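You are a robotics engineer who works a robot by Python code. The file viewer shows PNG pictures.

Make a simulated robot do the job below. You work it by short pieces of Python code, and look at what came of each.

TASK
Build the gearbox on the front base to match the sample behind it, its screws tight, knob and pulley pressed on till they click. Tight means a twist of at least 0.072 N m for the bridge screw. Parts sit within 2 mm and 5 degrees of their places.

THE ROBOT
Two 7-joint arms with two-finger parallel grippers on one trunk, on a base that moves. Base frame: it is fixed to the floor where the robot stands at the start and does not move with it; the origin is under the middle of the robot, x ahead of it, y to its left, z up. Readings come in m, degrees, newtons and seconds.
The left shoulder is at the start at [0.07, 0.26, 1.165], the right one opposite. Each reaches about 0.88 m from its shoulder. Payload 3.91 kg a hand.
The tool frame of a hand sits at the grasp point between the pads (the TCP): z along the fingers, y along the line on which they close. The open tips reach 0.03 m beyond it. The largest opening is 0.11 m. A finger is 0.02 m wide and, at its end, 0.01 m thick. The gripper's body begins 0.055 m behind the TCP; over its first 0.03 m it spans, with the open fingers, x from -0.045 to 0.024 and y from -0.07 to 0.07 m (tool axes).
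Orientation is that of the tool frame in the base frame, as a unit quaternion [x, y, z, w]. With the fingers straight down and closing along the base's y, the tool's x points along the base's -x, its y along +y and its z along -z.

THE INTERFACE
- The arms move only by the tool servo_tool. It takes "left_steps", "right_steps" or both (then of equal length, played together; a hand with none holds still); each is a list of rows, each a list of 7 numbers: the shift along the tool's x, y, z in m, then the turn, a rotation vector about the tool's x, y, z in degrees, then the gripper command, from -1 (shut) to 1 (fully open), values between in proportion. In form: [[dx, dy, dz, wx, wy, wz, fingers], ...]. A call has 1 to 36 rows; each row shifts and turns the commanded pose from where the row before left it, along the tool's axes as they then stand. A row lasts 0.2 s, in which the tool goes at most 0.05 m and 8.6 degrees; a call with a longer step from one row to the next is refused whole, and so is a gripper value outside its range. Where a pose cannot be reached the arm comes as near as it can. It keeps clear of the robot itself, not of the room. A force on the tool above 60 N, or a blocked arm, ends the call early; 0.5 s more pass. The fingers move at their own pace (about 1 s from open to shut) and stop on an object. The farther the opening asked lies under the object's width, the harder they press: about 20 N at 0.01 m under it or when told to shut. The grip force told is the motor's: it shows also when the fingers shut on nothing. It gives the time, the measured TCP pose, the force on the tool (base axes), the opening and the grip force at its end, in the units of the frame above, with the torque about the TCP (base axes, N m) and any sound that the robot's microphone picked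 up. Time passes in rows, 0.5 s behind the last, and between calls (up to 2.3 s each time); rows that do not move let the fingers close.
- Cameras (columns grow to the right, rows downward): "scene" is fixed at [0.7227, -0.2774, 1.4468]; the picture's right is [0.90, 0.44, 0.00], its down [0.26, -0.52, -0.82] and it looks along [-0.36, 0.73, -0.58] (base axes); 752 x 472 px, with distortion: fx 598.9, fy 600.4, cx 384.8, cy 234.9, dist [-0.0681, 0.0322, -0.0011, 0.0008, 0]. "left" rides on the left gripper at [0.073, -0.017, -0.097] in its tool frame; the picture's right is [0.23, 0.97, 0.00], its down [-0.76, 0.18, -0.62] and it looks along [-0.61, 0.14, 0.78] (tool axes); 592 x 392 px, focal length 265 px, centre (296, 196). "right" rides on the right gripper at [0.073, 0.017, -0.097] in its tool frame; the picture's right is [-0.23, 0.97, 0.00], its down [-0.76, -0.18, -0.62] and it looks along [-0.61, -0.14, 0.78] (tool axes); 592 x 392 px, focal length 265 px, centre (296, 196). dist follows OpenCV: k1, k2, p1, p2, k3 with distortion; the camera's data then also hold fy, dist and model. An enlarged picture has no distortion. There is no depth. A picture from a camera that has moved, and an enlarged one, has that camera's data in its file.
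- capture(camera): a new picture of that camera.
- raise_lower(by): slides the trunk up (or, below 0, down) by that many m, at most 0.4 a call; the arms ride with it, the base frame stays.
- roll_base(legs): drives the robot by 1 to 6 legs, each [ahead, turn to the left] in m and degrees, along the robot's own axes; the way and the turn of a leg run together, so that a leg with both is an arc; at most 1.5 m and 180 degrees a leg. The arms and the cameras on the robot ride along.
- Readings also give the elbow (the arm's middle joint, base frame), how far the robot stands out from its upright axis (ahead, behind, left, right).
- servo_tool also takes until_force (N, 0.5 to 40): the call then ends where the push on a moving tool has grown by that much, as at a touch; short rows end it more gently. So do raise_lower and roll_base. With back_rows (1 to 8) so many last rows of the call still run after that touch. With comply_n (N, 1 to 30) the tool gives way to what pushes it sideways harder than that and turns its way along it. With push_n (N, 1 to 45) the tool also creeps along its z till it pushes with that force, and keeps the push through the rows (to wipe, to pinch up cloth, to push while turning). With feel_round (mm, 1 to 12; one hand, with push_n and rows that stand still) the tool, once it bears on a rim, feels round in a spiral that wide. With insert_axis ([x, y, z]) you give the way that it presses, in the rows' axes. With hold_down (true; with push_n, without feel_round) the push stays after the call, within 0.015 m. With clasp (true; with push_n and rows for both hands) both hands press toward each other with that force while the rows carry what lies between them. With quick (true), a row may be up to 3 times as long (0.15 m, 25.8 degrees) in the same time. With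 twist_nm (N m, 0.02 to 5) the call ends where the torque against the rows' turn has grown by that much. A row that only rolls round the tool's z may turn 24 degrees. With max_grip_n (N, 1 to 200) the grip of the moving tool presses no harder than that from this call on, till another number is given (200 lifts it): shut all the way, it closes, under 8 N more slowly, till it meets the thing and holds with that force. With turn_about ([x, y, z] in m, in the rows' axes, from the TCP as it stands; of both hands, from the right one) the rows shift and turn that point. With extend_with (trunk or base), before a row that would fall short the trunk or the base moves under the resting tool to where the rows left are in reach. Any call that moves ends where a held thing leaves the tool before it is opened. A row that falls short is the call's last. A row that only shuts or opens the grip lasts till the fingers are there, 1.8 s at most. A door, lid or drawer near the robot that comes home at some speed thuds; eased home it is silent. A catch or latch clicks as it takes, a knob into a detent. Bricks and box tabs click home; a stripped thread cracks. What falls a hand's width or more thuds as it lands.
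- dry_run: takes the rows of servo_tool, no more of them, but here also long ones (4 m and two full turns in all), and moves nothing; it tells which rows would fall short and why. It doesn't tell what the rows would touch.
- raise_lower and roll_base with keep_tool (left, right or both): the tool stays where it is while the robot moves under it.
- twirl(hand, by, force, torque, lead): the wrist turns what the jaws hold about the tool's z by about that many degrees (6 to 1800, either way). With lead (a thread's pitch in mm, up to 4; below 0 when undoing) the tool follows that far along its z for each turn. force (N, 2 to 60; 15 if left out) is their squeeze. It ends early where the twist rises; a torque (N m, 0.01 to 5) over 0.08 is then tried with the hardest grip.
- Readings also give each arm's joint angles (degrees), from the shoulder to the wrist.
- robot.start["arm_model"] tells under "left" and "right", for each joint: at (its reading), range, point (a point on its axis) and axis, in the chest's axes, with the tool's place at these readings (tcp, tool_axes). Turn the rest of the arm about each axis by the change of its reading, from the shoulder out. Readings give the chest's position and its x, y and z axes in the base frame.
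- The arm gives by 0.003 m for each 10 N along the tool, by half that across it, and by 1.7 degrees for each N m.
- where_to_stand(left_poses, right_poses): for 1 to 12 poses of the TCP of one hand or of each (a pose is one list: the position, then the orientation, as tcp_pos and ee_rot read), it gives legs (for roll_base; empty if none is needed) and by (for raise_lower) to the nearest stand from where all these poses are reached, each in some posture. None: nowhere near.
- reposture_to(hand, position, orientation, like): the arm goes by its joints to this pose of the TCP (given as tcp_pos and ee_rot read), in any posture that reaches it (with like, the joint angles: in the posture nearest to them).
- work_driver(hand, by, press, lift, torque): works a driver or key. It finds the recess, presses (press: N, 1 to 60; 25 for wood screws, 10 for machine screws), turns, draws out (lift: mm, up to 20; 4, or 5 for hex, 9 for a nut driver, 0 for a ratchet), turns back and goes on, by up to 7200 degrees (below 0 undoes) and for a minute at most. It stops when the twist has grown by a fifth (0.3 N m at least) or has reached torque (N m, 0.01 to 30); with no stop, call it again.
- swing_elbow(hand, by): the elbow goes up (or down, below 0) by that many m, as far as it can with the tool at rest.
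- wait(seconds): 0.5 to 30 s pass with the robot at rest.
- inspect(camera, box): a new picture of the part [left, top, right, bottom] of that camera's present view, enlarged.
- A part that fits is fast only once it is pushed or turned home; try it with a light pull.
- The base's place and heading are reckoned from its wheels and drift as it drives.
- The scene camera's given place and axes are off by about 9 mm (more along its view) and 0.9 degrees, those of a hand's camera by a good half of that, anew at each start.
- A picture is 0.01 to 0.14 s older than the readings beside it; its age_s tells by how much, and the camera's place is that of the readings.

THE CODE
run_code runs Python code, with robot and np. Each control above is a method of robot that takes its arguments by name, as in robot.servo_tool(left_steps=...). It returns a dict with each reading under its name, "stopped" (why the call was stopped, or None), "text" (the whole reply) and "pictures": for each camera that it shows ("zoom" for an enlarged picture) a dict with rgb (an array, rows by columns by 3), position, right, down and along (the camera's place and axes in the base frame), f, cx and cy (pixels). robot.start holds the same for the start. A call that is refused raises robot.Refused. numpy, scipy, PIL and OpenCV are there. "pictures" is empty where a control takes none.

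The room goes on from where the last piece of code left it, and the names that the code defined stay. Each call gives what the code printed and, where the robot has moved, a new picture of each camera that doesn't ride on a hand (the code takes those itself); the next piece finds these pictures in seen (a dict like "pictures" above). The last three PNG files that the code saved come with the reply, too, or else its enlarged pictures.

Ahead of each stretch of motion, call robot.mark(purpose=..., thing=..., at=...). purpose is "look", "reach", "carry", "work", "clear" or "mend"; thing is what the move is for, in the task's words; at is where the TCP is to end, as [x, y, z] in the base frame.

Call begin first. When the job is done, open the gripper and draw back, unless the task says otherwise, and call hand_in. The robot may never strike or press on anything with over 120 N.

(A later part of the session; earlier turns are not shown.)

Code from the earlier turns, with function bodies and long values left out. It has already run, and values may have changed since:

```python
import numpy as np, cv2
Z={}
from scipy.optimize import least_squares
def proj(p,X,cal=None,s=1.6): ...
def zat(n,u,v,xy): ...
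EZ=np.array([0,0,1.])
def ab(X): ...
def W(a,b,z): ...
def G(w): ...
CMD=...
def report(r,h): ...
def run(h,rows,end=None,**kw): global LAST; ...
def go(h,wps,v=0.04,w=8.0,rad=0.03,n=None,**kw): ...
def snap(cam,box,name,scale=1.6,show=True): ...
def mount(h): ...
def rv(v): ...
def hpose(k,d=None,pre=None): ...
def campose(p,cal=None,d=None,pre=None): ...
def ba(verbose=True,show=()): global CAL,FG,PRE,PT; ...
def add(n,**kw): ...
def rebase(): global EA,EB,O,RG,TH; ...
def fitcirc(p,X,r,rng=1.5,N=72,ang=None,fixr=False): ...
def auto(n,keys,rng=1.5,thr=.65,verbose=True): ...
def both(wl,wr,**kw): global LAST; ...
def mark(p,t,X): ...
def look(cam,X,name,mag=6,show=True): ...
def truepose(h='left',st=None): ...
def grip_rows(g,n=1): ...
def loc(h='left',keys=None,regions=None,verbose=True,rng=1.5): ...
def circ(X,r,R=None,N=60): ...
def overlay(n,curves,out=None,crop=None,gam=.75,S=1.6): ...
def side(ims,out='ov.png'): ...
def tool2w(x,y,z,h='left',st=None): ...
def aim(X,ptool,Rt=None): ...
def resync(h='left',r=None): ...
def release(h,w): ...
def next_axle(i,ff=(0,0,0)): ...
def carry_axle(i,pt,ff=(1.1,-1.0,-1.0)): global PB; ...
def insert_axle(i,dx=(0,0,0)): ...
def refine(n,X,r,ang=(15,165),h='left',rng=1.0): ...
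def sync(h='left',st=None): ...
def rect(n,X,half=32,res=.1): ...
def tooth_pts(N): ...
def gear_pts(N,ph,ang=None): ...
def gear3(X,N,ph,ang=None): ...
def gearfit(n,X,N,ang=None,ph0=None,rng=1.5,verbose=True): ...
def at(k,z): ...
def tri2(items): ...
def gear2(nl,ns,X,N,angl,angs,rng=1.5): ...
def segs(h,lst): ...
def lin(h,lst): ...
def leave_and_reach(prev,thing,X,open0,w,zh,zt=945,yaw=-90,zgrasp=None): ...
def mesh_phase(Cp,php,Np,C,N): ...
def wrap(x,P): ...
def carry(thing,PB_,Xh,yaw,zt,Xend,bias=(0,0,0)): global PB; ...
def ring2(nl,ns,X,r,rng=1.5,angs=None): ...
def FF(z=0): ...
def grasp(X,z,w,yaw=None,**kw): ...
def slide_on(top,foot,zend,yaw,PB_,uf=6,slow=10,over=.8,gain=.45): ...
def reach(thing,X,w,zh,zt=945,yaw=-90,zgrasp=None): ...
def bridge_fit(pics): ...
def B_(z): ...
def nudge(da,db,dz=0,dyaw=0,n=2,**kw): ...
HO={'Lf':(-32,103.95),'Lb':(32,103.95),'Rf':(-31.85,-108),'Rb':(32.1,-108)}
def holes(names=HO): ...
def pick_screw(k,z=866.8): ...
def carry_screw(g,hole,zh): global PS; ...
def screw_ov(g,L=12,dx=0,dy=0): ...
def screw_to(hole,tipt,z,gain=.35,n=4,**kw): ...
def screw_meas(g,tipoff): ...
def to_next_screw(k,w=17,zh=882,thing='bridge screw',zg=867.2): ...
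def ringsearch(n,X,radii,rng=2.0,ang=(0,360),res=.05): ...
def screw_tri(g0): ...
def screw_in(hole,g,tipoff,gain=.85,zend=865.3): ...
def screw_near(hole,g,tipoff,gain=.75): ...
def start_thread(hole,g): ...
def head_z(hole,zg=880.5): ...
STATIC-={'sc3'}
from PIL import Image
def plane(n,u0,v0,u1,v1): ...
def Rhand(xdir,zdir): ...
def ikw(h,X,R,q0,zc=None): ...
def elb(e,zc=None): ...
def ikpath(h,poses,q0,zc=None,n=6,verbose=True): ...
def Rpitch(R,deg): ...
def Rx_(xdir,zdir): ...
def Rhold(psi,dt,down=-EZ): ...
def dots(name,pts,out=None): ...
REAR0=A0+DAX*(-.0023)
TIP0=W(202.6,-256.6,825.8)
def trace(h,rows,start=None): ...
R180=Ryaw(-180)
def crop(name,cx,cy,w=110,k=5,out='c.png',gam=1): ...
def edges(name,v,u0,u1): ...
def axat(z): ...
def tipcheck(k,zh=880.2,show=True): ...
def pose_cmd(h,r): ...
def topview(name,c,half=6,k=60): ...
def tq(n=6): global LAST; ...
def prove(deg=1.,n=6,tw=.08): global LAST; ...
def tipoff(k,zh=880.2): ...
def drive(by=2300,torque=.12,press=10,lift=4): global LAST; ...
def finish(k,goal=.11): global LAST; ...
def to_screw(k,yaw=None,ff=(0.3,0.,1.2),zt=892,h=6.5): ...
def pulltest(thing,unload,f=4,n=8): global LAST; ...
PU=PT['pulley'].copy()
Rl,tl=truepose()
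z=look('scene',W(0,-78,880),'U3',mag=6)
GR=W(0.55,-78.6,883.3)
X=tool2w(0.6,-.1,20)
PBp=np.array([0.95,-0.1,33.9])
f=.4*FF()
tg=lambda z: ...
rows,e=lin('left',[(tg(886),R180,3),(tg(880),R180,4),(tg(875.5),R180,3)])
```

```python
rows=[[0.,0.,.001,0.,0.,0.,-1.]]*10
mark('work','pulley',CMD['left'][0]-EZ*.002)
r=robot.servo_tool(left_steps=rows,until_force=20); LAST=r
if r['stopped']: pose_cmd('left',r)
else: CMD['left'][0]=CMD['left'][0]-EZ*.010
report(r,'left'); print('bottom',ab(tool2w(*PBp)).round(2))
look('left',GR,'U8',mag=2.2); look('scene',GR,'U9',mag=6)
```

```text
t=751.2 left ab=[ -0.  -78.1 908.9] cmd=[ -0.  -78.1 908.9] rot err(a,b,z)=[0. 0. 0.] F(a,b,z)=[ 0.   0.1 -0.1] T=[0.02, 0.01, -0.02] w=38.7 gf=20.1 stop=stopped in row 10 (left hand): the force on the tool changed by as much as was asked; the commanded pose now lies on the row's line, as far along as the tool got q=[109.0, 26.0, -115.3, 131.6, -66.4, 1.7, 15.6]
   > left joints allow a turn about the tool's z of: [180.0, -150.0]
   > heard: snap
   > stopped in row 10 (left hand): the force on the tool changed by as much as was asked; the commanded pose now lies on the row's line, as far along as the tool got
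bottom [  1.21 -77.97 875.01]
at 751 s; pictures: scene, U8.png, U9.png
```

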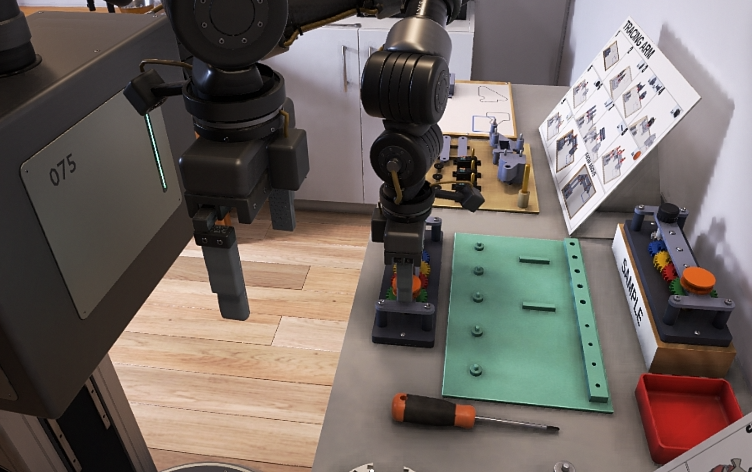

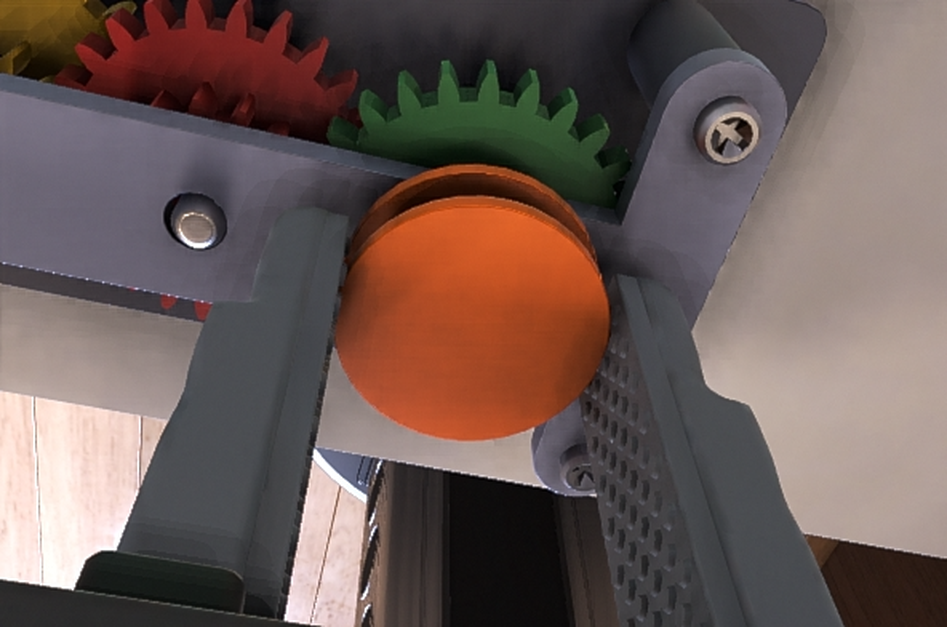

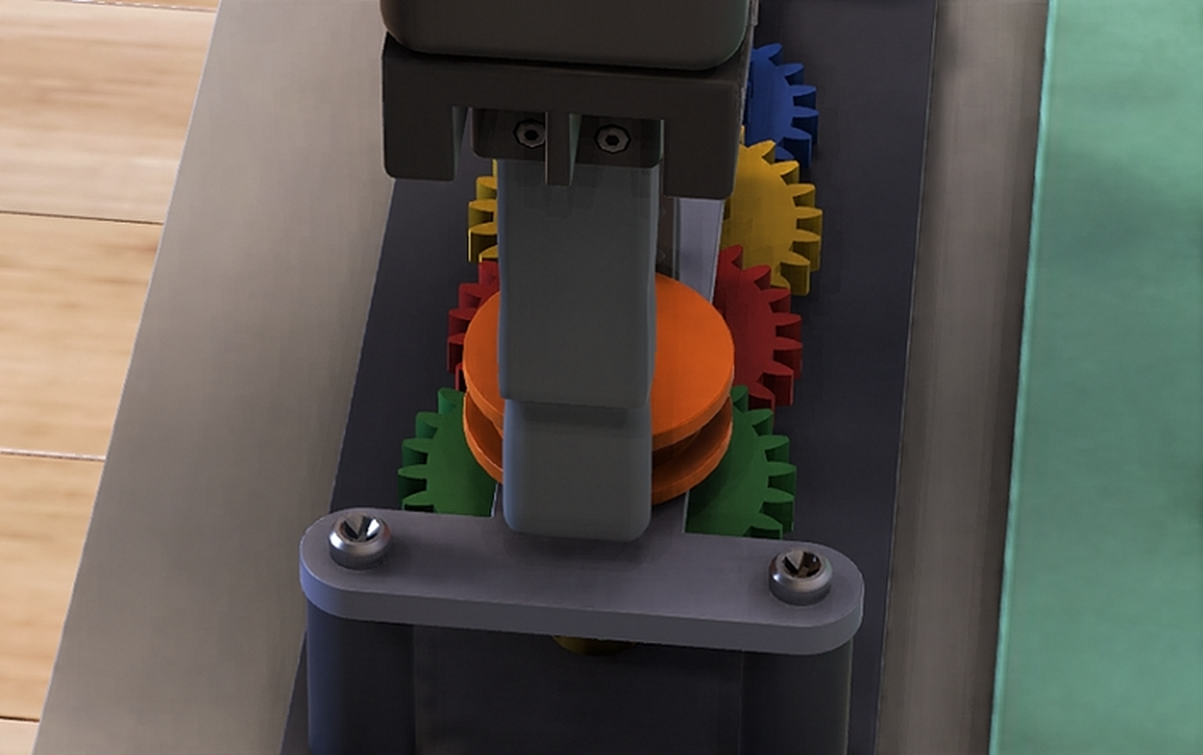

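```python
pulltest('pulley',0)
look('scene',GR,'U10',mag=6)
```

```text
t=753.1 left ab=[  0.  -77.7 908.3] cmd=[  0.  -77.7 908.3] rot err(a,b,z)=[0. 0. 0.] F(a,b,z)=[-0.1  0.3 -1.8] T=[0.0, -0.01, 0.02] w=38.7 gf=19.8 stop=stopped in row 6 (left hand): the force on the tool changed by as much as was asked; the commanded pose now lies on the row's line, as far along as the tool got q=[109.1, 26.2, -115.3, 131.8, -66.5, 1.7, 15.7]
   > left joints allow a turn about the tool's z of: [180.0, -150.0]
   > stopped in row 6 (left hand): the force on the tool changed by as much as was asked; the commanded pose now lies on the row's line, as far along as the tool got
rose -0.6
at 753 s; pictures: scene, U10.png
```

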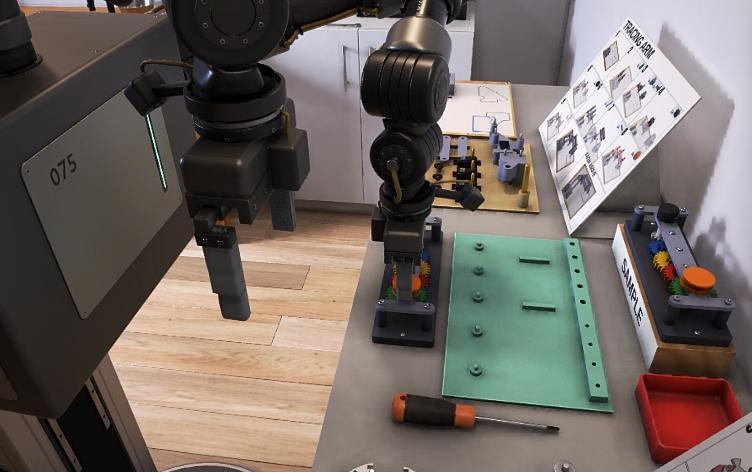

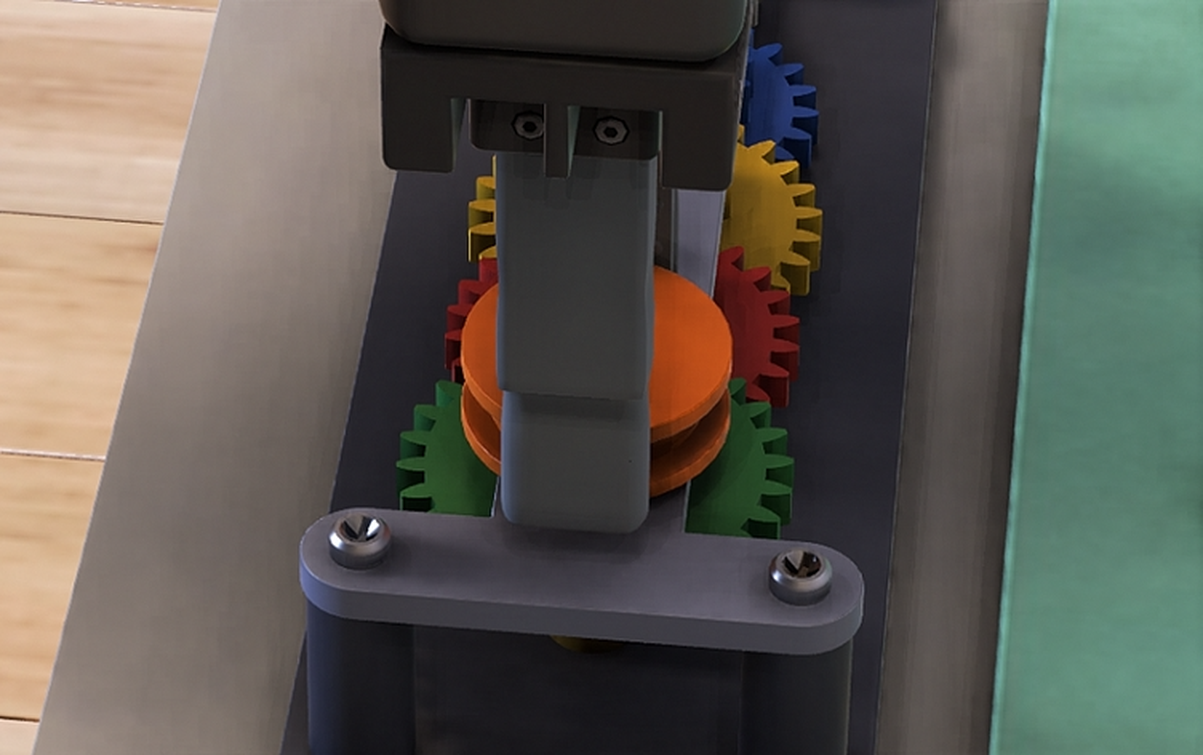

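```python
XE=W(-20,10,1090)
mark('clear','pulley',XE)
run('left',release('left',48))
p,R,g=CMD['left']
go('left',[(p+EZ*.045,R,G(48)),(XE,R180,1.)],v=.032)
look('scene',W(0,-10,865),'F0',mag=3); look('left',W(0,0,865),'F1',mag=1.6); look('right',W(0,0,865),'F2',mag=3)
```

```text
t=753.6 left ab=[  0.2 -77.8 908.2] cmd=[  0.  -77.7 908.3] rot err(a,b,z)=[0. 0. 0.] F(a,b,z)=[ 0.1 -0.7 -1. ] T=[-0.02, 0.02, 0.03] w=47.6 gf=0.1 stop=None q=[109.1, 26.2, -115.3, 131.7, -66.5, 1.7, 15.6]
   > left_mean force: [0.59, 0.01, 0.07]
   > right_mean force: [-0.22, -0.32, 0.01]
   > left joints allow a turn about the tool's z of: [180.0, -150.0]
t=755.9 left ab=[ -22.1   10.6 1093. ] cmd=[ -20.   10. 1090.] rot err(a,b,z)=[-0.47 -0.04  0.12] F(a,b,z)=[ 0.3 -0.1 -0.7] T=[0.01, 0.0, -0.01] w=109.8 gf=0.0 stop=None q=[140.8, 42.8, -113.8, 135.9, -72.0, 33.8, 4.4]
   > left joints allow a turn about the tool's z of: [170.0, -160.0]
at 756 s; pictures: scene, F0.png, F1.png, F2.png
```

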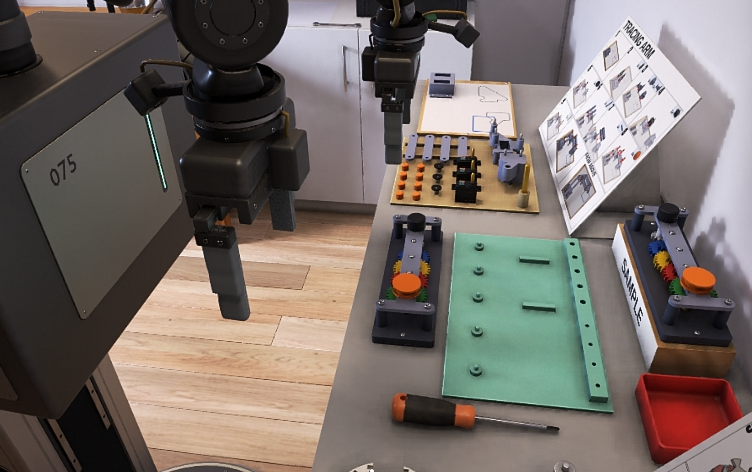

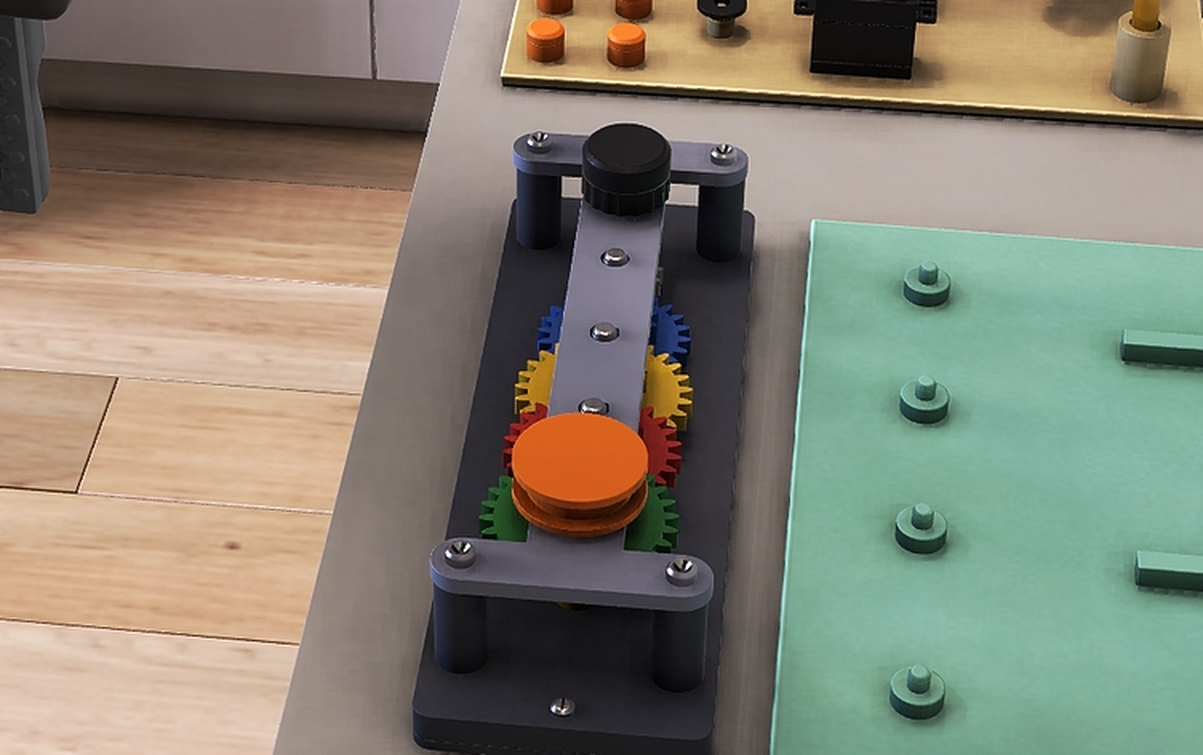

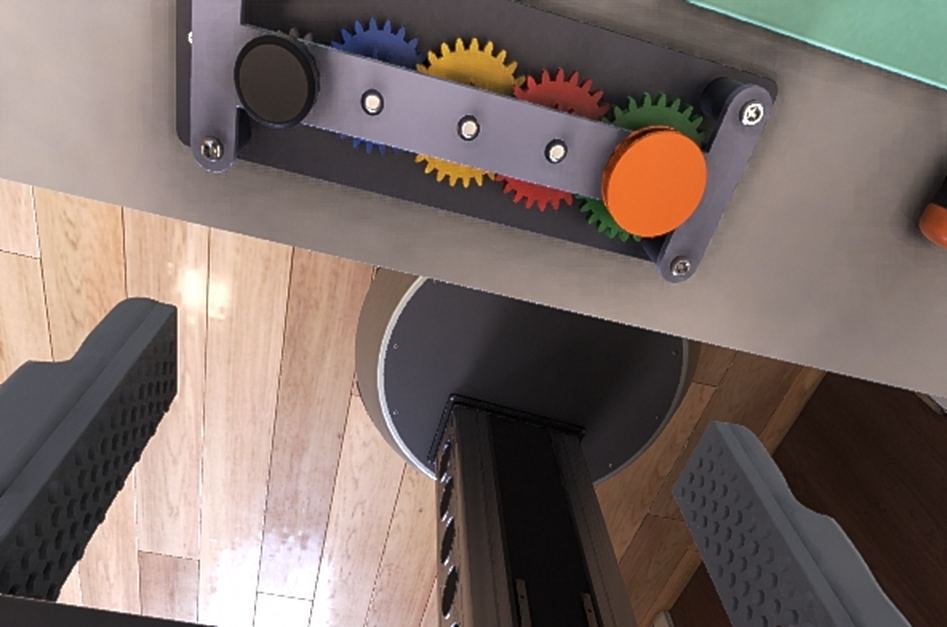

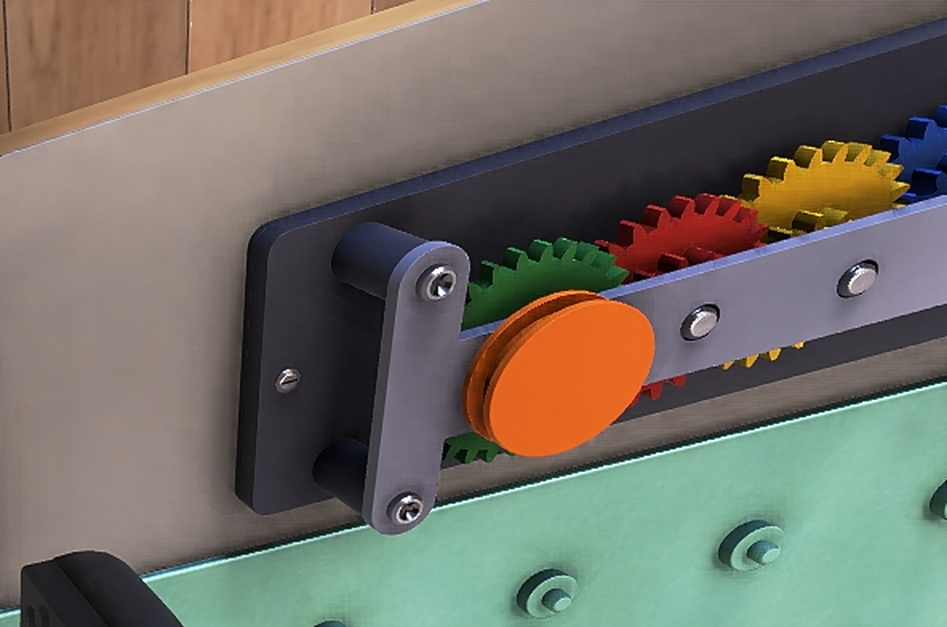

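```python
obs=[('K2','Rf',440,538),('K2','Rb',978,577),('K1','Lf',206,162),('K1','Lb',607,188)]
def sp(x,a,b,dz=0):
    c,s=np.cos(x[3]),np.sin(x[3]); return W(x[0]+c*a-s*b,x[1]+s*a+c*b,x[2]+dz)
s=least_squares(lambda x:np.concatenate([proj(Z[n],sp(x,*HO[k]))-[u,v] for n,k,u,v in obs]),[380,0,925,0]); x=s.x; print('sample',x.round(2),s.fun.round(1))
def topz(n,Xg,r,**kw):
    c,sc=ringsearch(n,Xg,[r],3.0); f=fitcirc(Z[n],c,r,.5,fixr=True,**kw); z,e=zat(n,*proj(Z[n],f[0]),Xg); return z*1000,e*1000,f[2]
z,e,q=topz('K2',sp(x,0,-78,11),20); print('sample pulley above heads',round(z-x[2],2),round(e,2),q)
print('sample knob above heads',zat('K1',470,176,sp(x,0,78,15))[0]*1000-x[2])
look('scene',W(0,-78,880),'F3',mag=6); look('scene',W(0,78,885),'F4',mag=6)
z,e,q=topz('F3',W(0,-78.3,888),20); print('built pulley above heads',round(z-876.65,2),round(e,2),q)
print([ (k,round(head_z(k,876.7),2)) for k in HO])
look('scene',W(100,-254,832),'F5',mag=3)
print('driver tip px now vs before',proj(Z['F5'],TIP0).round(0),proj(Z['F5'],REAR0).round(0))
```

```text
sample [381.16  -5.15 927.21  -0.  ] [ 0.2 -0.8 -0.1  0.7 -0.6  1.1  0.5 -0.9]
sample pulley above heads 12.05 0.29 1.0
sample knob above heads 16.624557629245032
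built pulley above heads 12.5 0.27 1.0
Lf head top z 876.7 side 0.24 score 1.37
Lb head top z 876.57 side 0.25 score 1.41
Rf head top z 876.65 side 0.05 score 1.37
Rb head top z 876.53 side 0.14 score 1.37
[('Lf', np.float64(876.7)), ('Lb', np.float64(876.57)), ('Rf', np.float64(876.65)), ('Rb', np.float64(876.53))]
driver tip px now vs before [1004.  553.] [203. 430.]
at 756 s; pictures: F3.png, F4.png, F5.png
```

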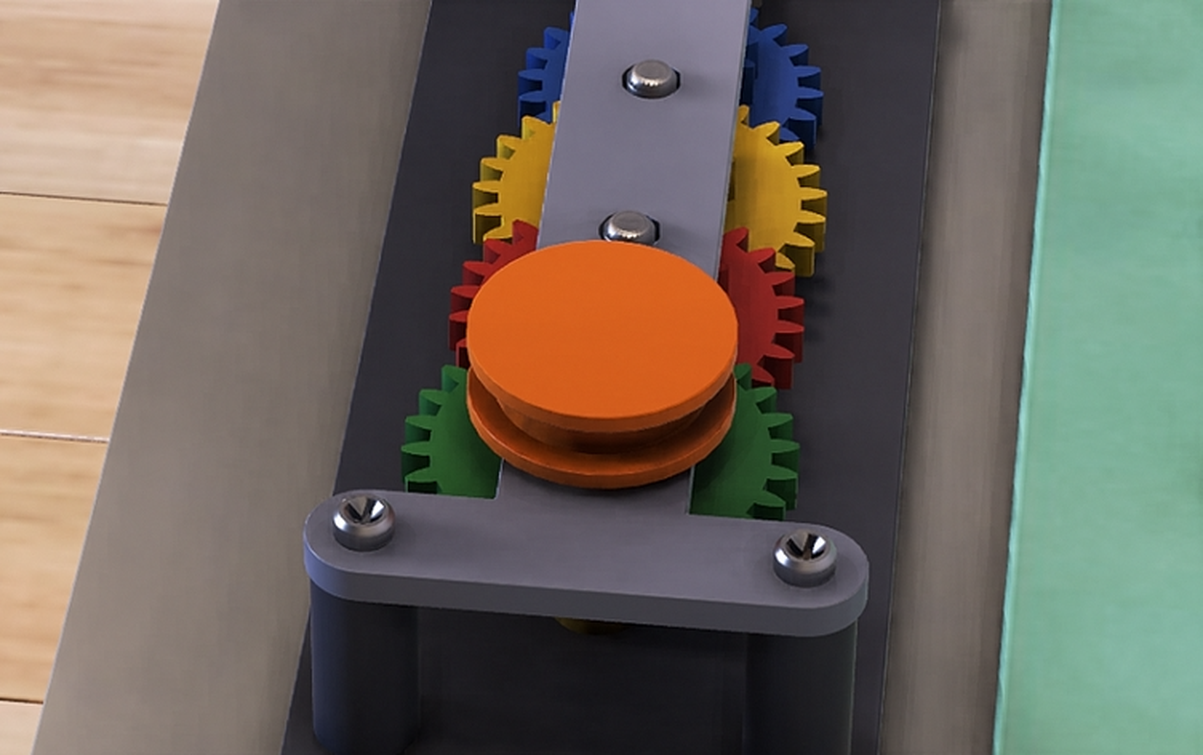

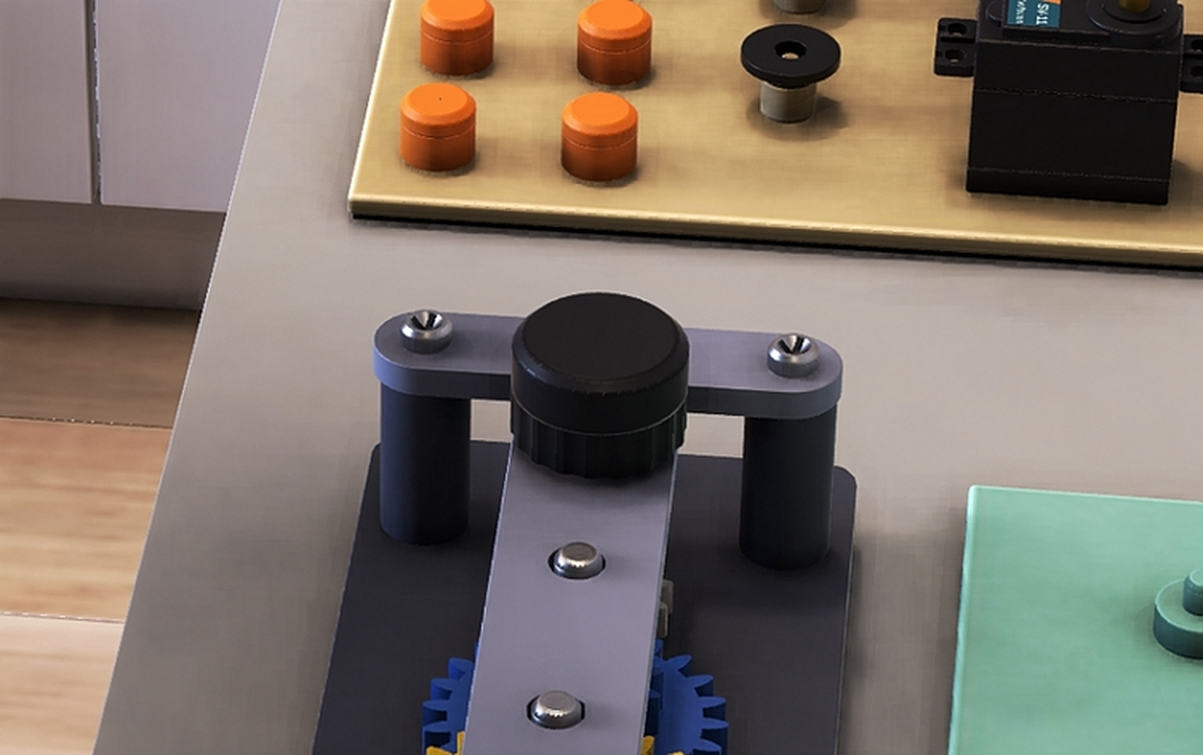

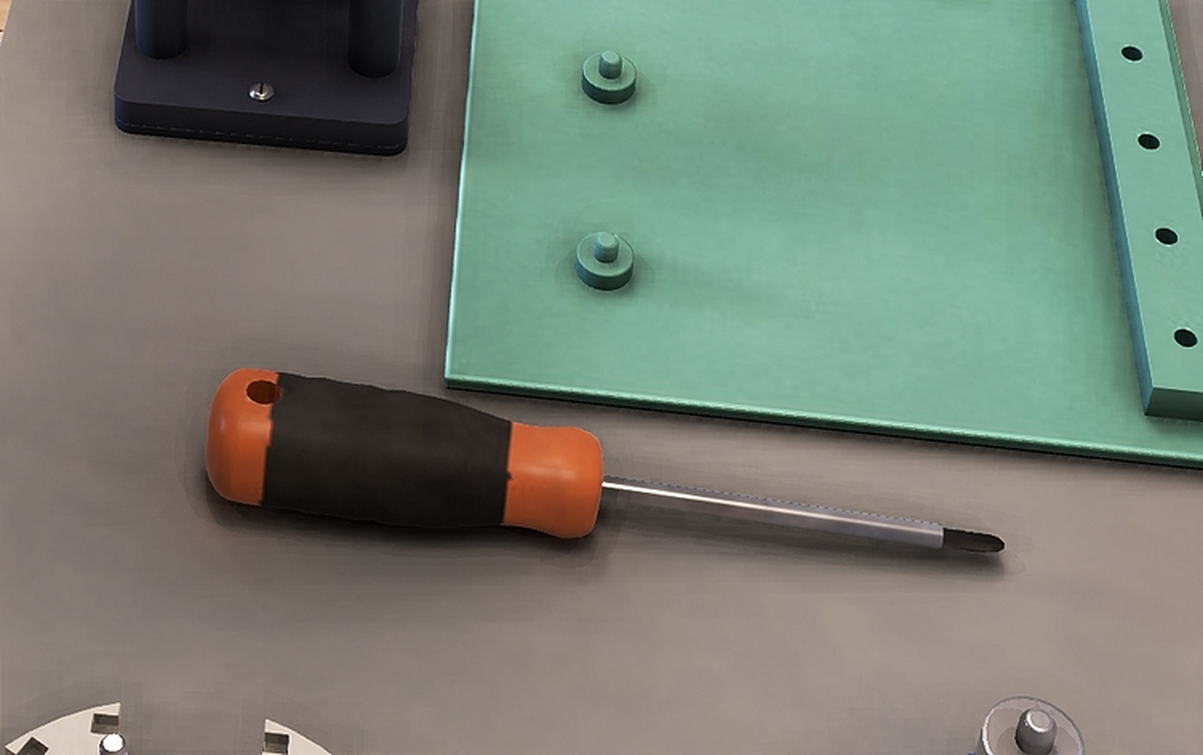

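```python
print('built knob above heads',zat('F4',601,336,W(0,78,892))[0]*1000-876.65)
a=robot.start['pictures']['scene']['rgb']; b=robot.capture(camera='scene')['pictures']['scene']['rgb']
im=Image.fromarray(np.hstack([a[:,330:],b[:,330:]]).astype(np.uint8)); im.resize((im.width*2,im.height*2),Image.LANCZOS).save('cmp.png')
snap('right',None,'F6')
```

```text
built knob above heads 16.94853665428036
at 756 s; pictures: cmp.png, F6.png
```

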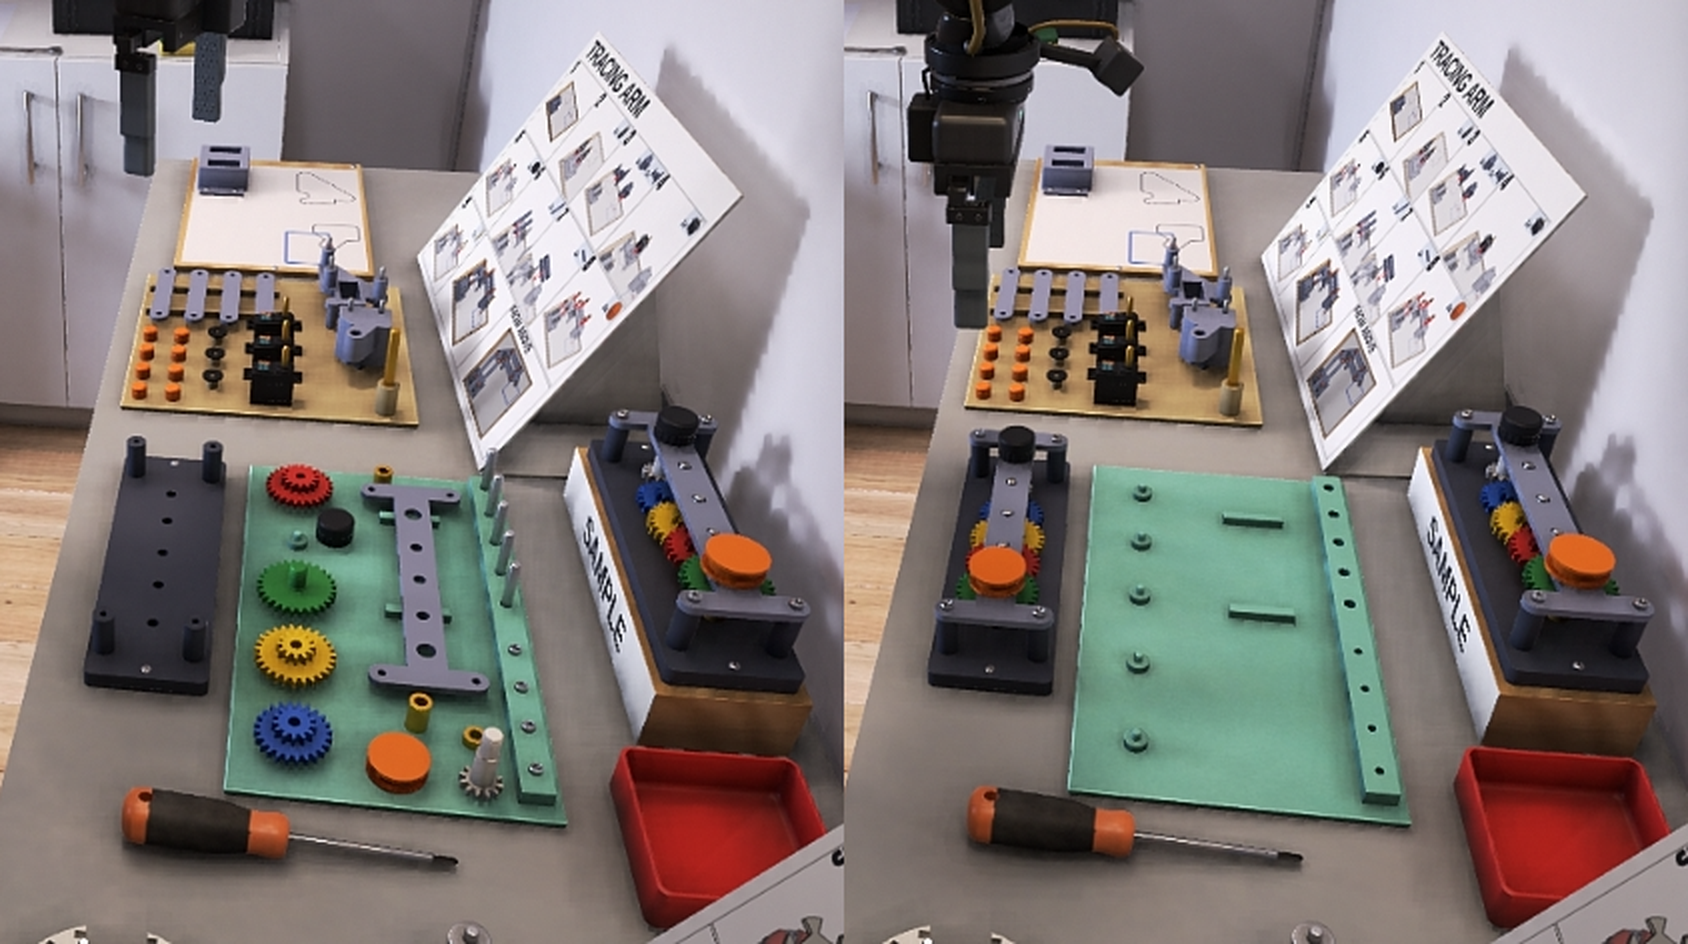

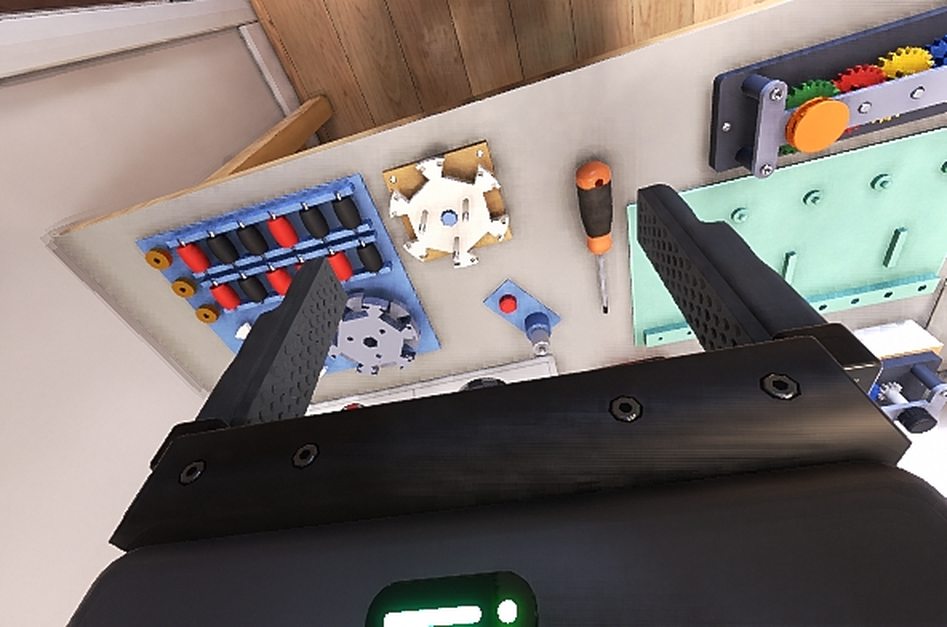

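Request:
hand_in()

```text
Handed in.
```

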